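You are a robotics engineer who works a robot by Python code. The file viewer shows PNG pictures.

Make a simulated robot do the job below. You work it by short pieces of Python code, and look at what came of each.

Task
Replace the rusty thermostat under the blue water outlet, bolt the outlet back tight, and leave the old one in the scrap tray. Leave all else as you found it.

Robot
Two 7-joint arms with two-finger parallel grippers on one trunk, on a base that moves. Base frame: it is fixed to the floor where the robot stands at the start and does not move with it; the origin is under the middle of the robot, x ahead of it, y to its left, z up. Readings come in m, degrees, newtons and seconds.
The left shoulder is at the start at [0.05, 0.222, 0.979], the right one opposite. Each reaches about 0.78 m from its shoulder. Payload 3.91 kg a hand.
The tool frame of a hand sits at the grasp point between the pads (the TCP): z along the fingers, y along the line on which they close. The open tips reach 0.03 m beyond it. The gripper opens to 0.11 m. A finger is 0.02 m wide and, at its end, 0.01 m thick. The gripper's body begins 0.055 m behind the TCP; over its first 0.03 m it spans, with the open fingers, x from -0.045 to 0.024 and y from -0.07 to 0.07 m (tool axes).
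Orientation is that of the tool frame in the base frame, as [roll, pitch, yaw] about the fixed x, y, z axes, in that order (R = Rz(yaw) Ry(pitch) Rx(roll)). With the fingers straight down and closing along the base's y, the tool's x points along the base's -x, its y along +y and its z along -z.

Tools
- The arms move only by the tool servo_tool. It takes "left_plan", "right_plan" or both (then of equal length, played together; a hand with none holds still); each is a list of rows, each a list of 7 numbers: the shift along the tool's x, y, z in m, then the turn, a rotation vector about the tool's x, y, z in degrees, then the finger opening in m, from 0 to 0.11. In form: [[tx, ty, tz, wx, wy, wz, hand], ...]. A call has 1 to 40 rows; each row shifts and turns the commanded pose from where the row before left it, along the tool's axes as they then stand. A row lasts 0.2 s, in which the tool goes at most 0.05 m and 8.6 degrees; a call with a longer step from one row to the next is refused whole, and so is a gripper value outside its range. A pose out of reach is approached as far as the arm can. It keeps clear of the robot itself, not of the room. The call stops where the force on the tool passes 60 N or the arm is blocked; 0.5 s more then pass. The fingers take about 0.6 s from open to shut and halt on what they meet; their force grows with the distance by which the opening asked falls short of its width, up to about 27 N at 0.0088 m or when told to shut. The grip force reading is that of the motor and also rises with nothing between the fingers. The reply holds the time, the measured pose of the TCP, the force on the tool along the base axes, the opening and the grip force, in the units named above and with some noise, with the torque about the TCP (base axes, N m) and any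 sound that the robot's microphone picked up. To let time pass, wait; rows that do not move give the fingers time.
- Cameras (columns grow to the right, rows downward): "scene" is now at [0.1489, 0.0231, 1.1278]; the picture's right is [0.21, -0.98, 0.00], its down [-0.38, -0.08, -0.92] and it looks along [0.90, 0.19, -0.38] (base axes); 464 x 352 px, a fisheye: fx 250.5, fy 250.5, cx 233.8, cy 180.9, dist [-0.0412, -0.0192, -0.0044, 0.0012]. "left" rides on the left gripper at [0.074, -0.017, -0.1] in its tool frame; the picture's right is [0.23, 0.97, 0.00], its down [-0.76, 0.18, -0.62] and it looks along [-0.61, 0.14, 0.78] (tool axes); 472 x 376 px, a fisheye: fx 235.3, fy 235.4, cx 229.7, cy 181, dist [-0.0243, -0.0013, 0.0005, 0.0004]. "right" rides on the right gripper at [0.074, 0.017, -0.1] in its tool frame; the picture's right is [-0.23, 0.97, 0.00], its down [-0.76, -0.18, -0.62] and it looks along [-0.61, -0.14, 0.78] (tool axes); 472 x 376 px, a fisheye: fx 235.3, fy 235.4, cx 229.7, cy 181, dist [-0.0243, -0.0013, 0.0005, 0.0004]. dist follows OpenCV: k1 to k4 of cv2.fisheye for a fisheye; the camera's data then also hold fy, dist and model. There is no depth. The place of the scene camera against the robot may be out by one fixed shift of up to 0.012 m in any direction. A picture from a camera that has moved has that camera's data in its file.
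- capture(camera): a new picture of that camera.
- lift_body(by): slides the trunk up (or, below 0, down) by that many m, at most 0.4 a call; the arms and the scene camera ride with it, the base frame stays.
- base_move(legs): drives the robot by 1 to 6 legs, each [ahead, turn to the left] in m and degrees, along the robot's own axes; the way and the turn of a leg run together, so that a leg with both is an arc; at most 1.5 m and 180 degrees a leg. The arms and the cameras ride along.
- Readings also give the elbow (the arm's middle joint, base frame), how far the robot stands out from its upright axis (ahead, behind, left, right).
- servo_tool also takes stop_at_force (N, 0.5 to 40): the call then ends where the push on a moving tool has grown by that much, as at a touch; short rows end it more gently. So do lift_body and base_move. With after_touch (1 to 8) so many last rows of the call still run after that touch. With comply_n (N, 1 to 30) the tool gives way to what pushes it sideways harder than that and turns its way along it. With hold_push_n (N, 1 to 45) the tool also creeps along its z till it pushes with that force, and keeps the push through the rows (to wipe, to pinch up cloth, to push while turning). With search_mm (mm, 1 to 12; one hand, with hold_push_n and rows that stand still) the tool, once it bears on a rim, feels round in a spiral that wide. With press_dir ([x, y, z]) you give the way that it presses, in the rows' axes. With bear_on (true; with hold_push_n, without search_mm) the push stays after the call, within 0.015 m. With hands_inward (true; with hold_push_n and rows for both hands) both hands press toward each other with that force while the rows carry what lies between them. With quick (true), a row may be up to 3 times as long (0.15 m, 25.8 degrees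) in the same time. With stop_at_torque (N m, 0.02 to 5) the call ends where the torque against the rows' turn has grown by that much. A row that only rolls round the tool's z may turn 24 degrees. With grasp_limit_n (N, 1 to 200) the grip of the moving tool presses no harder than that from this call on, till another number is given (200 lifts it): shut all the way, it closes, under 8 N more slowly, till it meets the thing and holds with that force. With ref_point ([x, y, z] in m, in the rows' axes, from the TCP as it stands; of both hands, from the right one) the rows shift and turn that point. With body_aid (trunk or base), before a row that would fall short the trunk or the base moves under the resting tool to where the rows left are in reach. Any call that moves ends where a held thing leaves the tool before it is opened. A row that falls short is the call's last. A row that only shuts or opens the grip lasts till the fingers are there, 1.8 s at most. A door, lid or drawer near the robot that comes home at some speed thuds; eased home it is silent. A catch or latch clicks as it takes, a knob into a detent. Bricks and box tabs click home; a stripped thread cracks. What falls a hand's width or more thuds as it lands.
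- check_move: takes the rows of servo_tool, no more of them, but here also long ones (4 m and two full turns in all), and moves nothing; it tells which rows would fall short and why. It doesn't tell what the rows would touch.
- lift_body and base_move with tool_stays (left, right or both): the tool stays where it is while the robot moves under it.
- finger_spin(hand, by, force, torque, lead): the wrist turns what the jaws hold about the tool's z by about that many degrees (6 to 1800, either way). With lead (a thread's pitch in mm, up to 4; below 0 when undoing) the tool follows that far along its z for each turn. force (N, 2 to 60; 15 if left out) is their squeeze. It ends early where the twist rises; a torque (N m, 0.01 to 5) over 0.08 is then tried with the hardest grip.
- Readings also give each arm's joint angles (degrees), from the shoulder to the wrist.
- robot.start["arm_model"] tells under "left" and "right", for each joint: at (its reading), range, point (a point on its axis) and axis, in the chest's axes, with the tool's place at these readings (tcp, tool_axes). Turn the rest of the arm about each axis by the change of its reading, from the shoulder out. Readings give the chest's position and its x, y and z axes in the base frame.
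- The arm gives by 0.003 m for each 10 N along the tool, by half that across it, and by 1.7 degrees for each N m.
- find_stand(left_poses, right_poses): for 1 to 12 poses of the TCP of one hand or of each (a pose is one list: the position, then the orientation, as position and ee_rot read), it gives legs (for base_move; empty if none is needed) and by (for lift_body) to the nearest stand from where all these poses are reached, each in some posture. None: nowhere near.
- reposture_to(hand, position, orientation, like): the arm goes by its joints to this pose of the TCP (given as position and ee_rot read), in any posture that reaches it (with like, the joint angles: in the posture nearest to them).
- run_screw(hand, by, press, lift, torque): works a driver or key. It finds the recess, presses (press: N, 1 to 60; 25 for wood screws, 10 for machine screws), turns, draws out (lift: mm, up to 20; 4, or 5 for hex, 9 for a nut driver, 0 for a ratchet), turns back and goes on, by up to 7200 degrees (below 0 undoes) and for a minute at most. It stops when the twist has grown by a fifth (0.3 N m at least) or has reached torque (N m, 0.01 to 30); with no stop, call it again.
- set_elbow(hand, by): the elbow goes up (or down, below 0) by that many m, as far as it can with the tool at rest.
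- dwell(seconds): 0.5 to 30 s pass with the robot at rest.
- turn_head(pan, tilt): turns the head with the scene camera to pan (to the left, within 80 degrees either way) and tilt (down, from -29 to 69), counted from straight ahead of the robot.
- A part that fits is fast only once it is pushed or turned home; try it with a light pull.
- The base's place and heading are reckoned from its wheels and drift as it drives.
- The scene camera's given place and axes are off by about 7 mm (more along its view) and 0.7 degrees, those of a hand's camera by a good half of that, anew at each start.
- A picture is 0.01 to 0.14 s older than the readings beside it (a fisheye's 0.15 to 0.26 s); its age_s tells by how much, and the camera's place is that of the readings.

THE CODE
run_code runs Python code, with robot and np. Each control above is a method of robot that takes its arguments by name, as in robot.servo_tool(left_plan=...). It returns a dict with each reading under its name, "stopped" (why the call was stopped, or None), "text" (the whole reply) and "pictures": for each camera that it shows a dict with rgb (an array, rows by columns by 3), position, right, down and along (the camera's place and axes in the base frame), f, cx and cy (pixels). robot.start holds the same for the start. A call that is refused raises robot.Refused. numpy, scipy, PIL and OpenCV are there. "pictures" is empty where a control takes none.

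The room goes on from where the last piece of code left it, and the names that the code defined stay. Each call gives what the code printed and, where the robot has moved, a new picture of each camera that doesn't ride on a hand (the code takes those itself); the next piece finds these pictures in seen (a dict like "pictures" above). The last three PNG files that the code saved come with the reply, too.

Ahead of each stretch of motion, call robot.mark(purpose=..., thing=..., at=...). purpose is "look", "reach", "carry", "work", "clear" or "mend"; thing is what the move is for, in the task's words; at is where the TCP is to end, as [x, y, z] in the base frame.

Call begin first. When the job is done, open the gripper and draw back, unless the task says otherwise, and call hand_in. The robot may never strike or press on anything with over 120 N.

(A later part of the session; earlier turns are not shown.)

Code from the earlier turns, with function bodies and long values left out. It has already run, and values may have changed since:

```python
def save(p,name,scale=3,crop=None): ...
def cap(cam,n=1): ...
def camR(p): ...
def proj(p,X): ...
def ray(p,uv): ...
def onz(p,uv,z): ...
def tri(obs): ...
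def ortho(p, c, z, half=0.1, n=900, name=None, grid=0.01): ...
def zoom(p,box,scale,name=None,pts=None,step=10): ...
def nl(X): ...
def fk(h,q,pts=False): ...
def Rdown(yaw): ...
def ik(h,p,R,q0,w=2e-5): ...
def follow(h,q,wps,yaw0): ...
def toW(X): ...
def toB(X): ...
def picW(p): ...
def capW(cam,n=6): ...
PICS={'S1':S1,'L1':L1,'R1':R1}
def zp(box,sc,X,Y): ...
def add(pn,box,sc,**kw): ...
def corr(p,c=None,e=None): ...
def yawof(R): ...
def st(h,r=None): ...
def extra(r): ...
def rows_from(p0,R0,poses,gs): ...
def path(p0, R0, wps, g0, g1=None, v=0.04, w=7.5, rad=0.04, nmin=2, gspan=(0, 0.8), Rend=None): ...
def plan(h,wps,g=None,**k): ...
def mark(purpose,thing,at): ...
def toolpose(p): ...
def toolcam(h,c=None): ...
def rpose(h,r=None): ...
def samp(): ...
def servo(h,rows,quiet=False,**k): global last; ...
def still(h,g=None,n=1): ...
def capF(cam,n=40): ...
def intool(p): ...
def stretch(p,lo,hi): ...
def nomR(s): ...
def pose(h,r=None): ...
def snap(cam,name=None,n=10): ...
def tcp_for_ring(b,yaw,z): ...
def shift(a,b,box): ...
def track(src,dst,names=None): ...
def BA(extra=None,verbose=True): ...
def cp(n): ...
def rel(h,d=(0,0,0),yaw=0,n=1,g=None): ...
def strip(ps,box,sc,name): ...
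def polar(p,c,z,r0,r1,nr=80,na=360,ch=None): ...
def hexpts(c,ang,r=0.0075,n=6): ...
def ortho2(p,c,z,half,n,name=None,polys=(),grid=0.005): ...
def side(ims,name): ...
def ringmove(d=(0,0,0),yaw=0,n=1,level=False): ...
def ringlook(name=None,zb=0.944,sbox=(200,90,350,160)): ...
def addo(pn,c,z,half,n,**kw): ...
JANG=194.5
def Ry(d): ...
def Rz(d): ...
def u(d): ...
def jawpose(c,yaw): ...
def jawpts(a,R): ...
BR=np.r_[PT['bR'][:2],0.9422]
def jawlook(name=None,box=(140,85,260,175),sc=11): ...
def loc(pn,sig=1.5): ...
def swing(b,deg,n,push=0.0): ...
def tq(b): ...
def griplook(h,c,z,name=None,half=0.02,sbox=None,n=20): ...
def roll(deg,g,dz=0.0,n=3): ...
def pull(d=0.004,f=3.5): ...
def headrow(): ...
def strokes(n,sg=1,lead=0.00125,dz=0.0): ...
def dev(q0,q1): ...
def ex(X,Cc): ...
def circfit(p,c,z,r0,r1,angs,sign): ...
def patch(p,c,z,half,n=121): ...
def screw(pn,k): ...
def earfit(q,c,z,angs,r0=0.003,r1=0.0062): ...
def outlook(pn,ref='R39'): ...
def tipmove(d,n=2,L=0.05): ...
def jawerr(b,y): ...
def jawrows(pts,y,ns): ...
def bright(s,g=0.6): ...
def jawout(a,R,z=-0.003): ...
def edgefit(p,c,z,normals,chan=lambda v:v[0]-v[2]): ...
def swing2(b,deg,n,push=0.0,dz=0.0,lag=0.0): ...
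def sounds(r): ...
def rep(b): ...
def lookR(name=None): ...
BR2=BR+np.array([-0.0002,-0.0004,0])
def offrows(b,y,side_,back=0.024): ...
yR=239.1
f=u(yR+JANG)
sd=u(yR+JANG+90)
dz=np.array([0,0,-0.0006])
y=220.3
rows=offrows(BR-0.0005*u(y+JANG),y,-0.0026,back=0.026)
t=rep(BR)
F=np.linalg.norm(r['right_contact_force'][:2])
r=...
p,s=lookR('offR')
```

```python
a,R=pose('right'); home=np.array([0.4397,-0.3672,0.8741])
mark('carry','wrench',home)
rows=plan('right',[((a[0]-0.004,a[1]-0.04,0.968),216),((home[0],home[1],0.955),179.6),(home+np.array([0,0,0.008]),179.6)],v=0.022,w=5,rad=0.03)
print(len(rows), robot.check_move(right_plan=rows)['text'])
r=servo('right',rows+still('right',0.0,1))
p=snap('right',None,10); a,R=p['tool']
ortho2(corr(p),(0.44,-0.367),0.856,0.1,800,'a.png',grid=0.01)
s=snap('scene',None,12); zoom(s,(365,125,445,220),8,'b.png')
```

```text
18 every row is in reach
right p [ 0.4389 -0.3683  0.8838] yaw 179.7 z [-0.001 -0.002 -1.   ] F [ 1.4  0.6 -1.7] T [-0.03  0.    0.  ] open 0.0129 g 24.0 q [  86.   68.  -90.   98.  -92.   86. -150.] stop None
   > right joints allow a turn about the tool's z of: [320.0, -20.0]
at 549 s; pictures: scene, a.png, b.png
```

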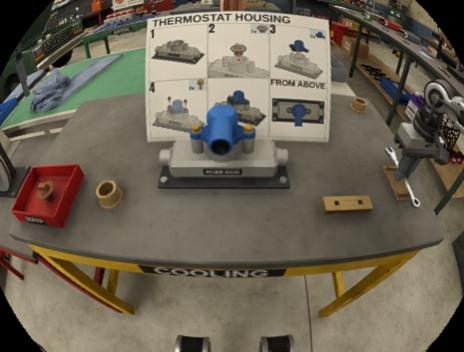

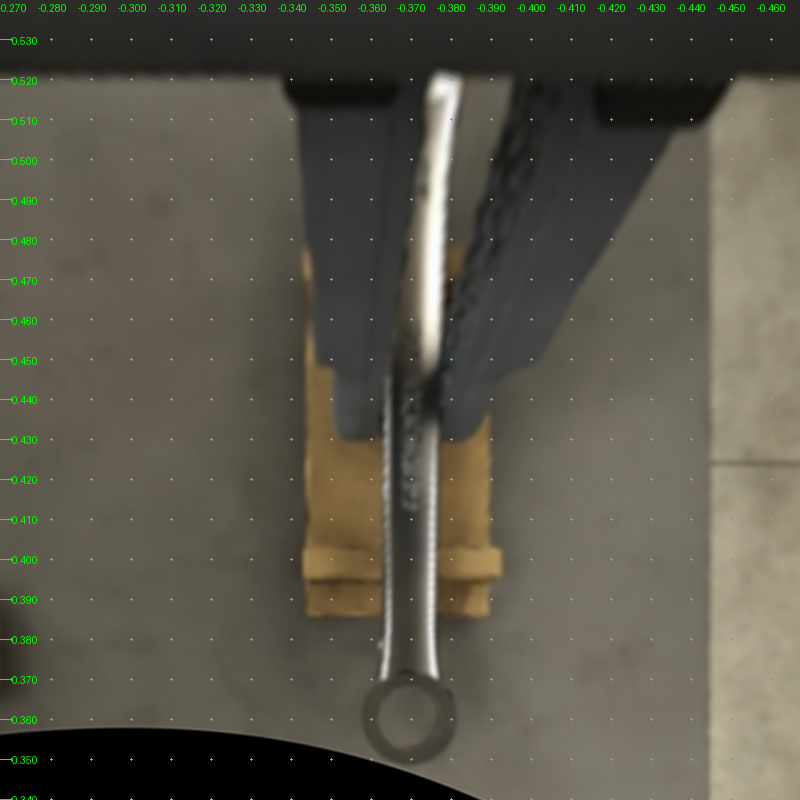

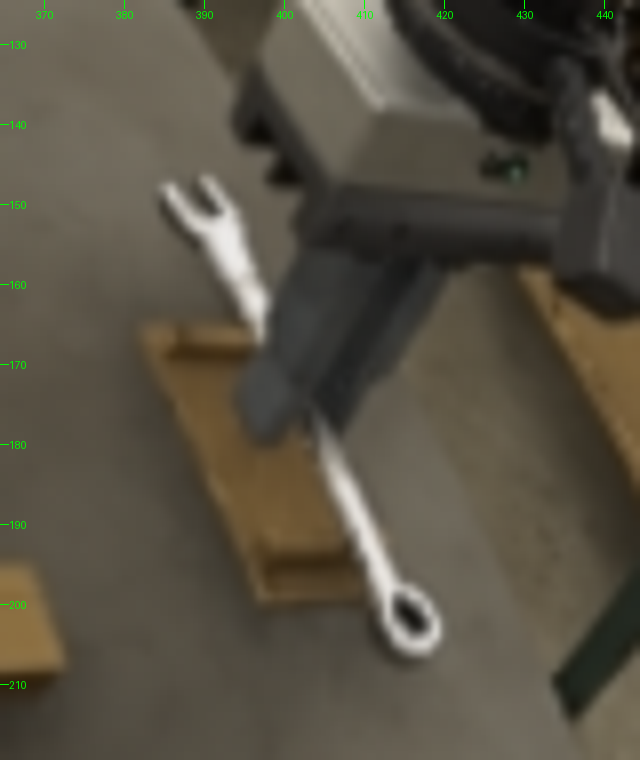

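```python
a,R=pose('right')
r=servo('right',rel('right',(0.0005,0.0007,0.8722-a[2]),n=9),stop_at_force=2)
s=snap('scene',None,12); side([zoom(s,(365,125,445,220),8),zoom(PICS['wr4s'],(365,125,445,220),8)],'b.png')
```

```text
right p [ 0.4386 -0.3673  0.8749] yaw 179.7 z [-0.002 -0.002 -1.   ] F [-0.2  0.2 -0.8] T [-0.04 -0.01  0.  ] open 0.0129 g 24.6 q [  85.   68.  -90.   97.  -93.   85. -150.] stop stopped in row 8 (right hand): the force on the tool changed by as much as was asked; the commanded pose now lies on the row's line, as far along as the tool got
   > right joints allow a turn about the tool's z of: [320.0, -20.0]
   > stopped in row 8 (right hand): the force on the tool changed by as much as was asked; the commanded pose now lies on the row's line, as far along as the tool got
at 551 s; pictures: scene, b.png
```

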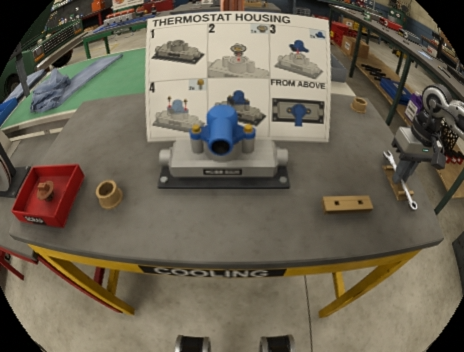

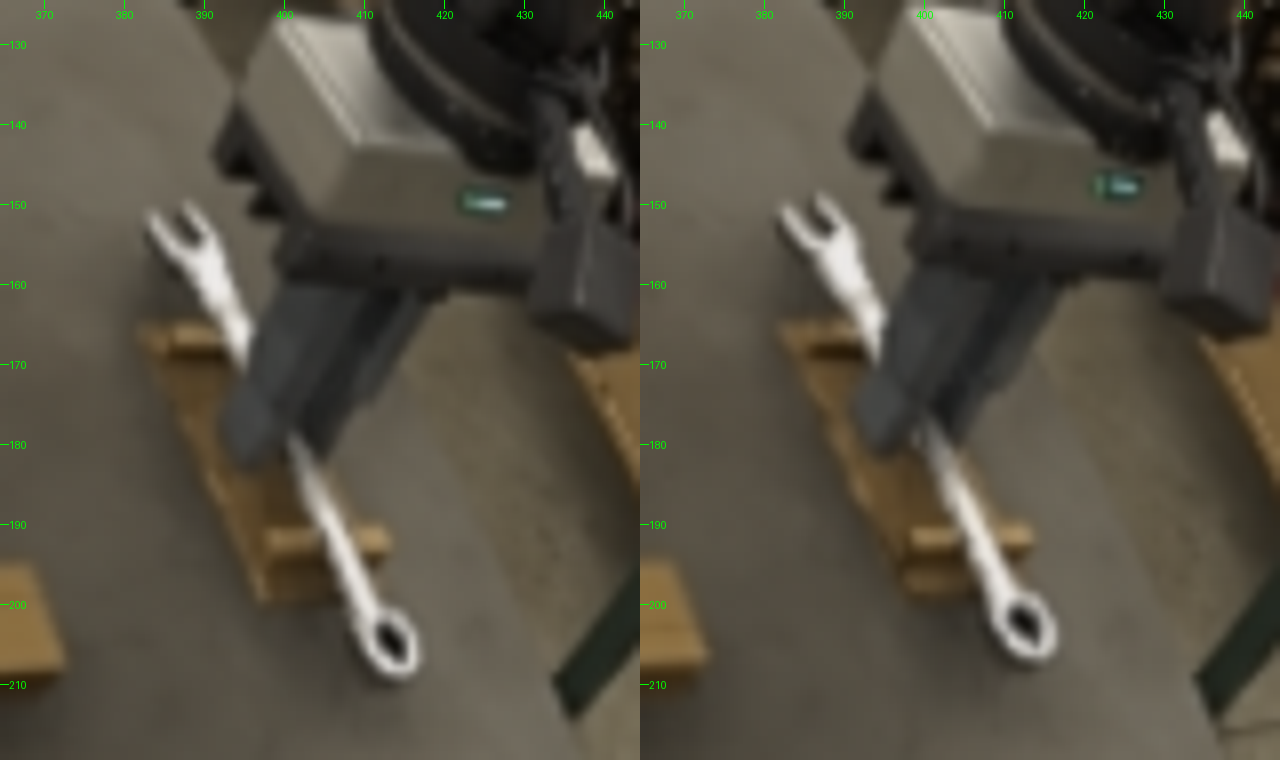

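```python
a,R=pose('right'); end=np.array([0.39,-0.37,1.08])
mark('clear','wrench',end)
rows=still('right',0.024)+rel('right',(0,0,0.03),n=3,g=0.024)
rows+=path(a+np.array([0,0,0.03]),R,[(a+np.array([0,0,0.08]),179.7),(end,170)],0.024,0.08,v=0.03,w=6,rad=0.03)
r=servo('right',rows)
s=snap('scene','final',30)
zoom(s,(0,0,464,352),3,'a.png'); side([zoom(s,(150,95,300,200),6),zoom(s,(5,150,135,235),6)],'b.png')
side([zoom(snap('right',None,8),(0,0,472,376),2),zoom(snap('left',None,8),(0,0,472,376),2)],'c.png')
```

```text
right p [ 0.3903 -0.3693  1.0809] yaw 169.8 z [ 0.002 -0.001 -1.   ] F [0.3 0.3 0.2] T [ 0.    0.   -0.01] open 0.0797 g 0.1 q [ 108.   70.  -80.  100.  -78.  115. -137.] stop None
   > right joints allow a turn about the tool's z of: [310.0, -30.0]
at 555 s; pictures: scene, a.png, b.png, c.png
```

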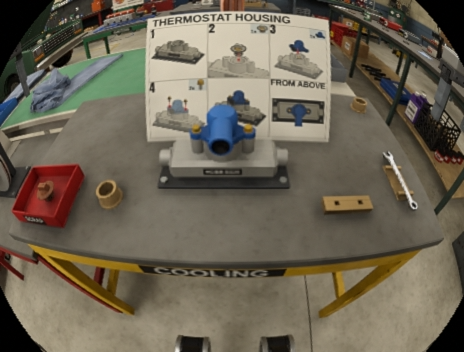

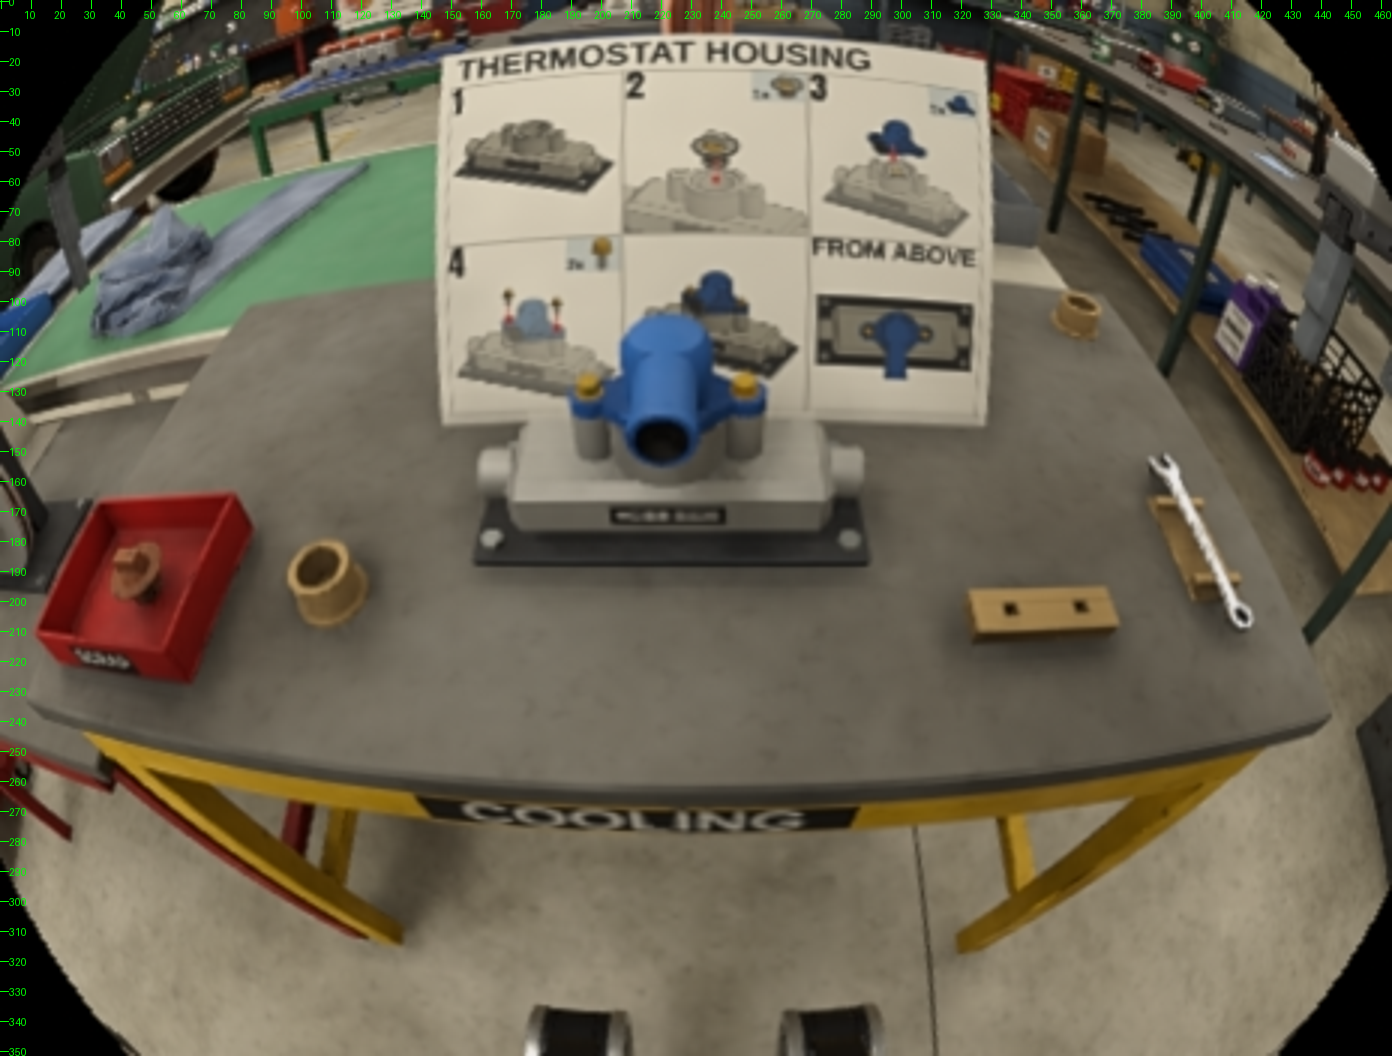

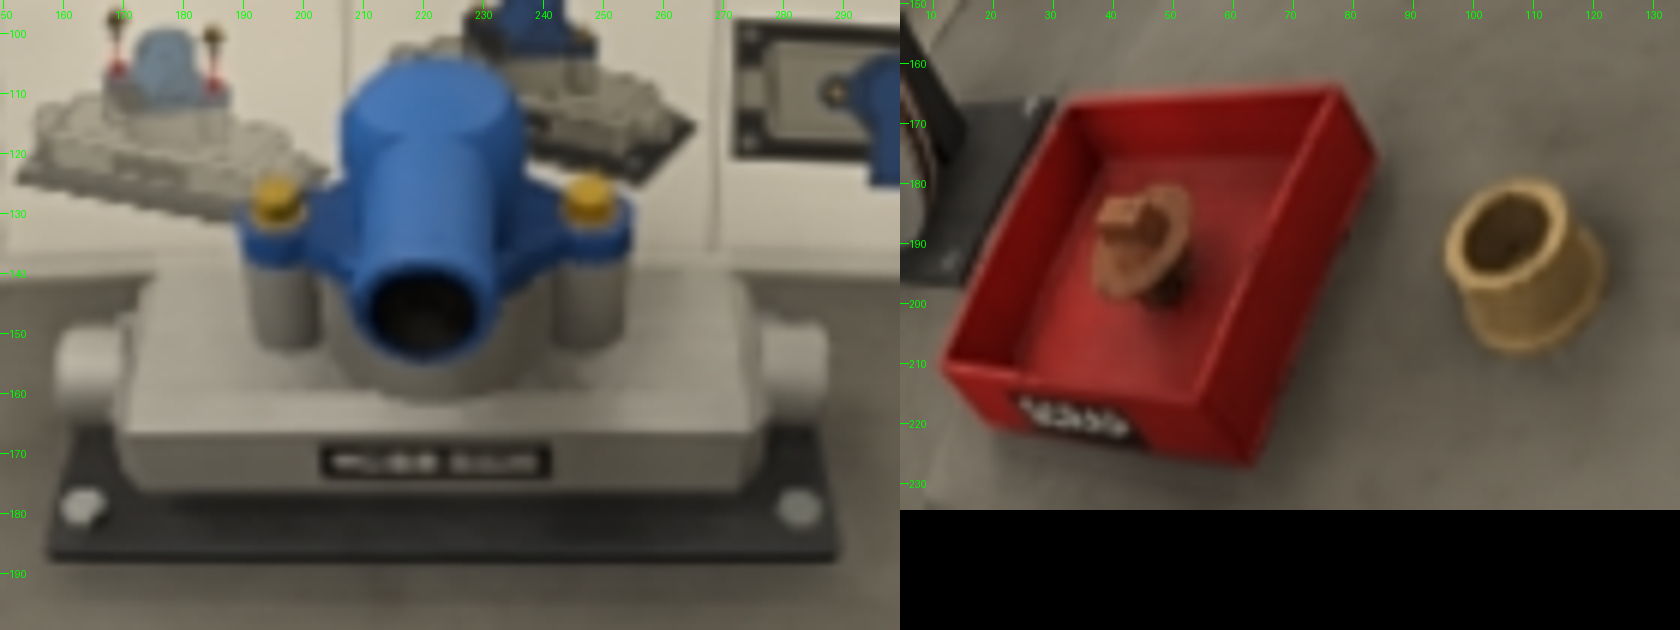

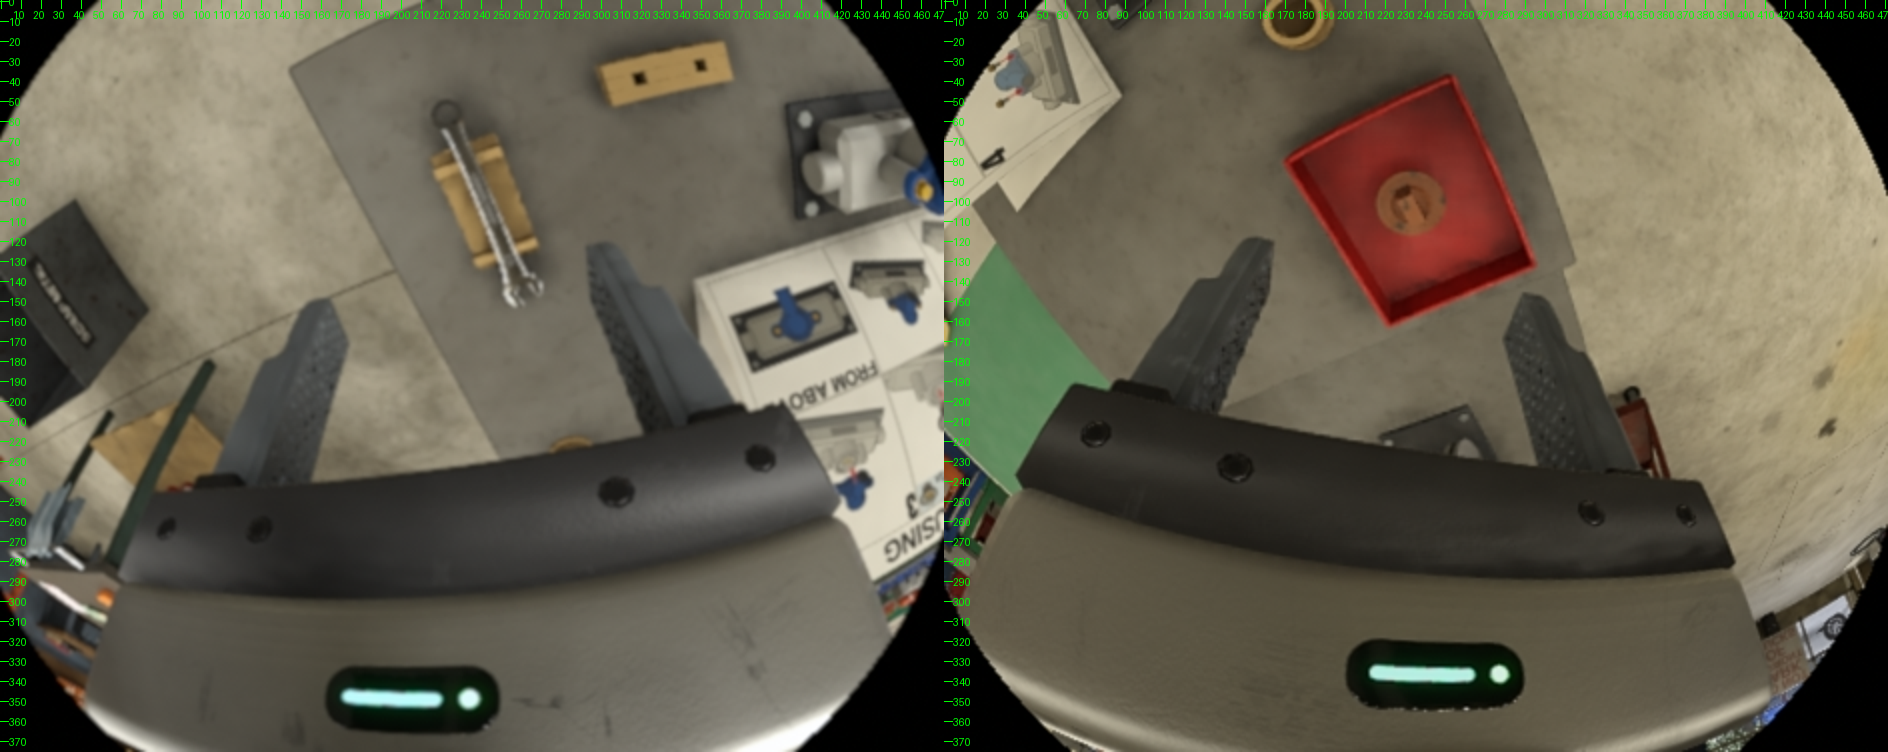

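```python
side([zoom(PICS['S2'],(0,0,464,352),2),zoom(PICS['final'],(0,0,464,352),2)],'a.png')
```

```text
at 555 s; pictures: a.png
```

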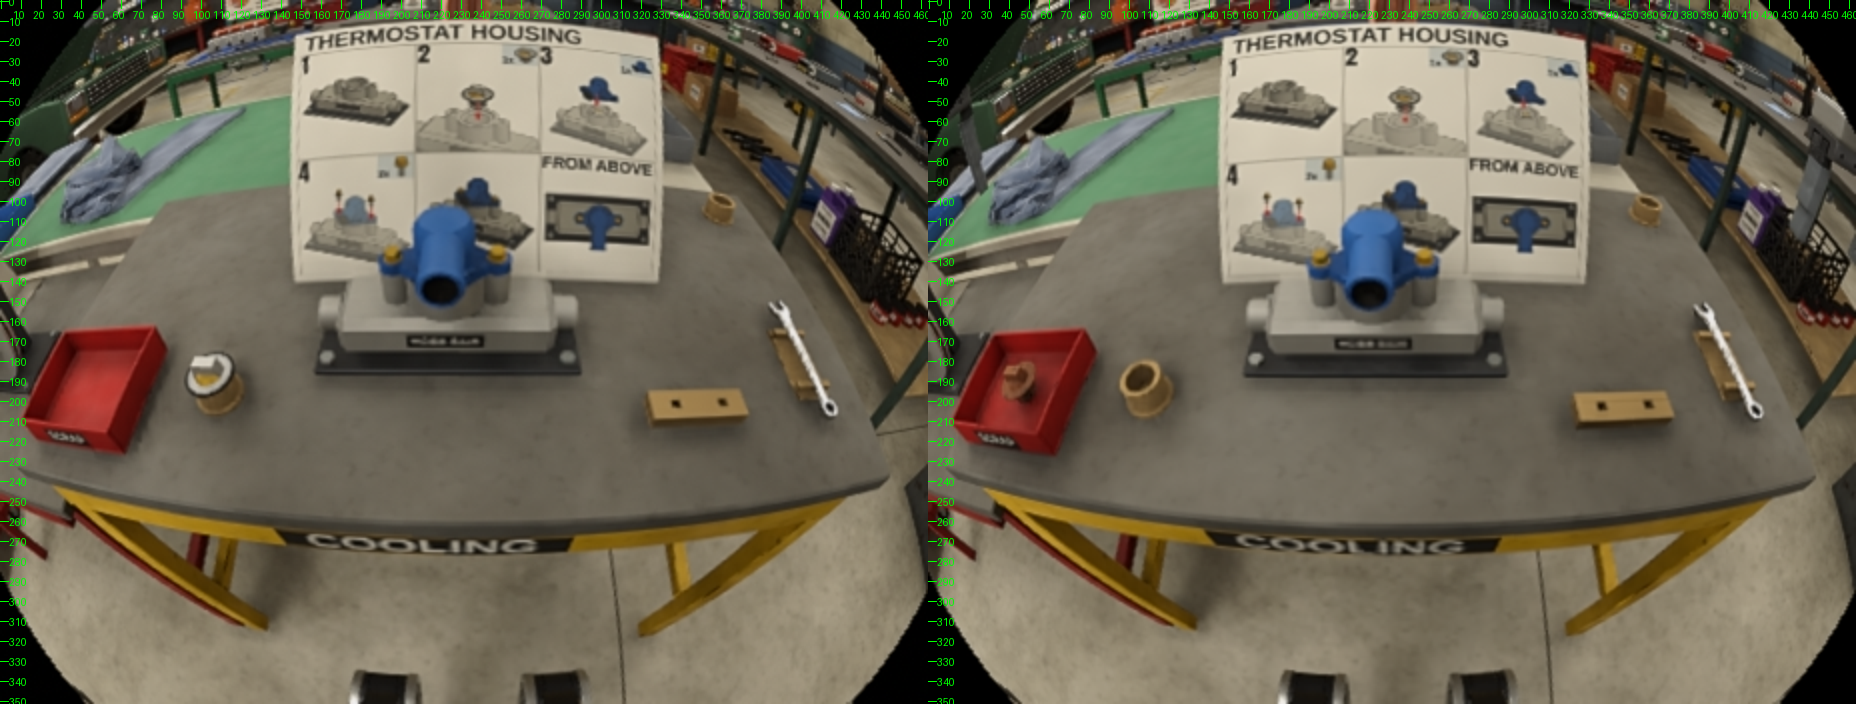

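Request:
hand_in()

```text
Handed in.
```

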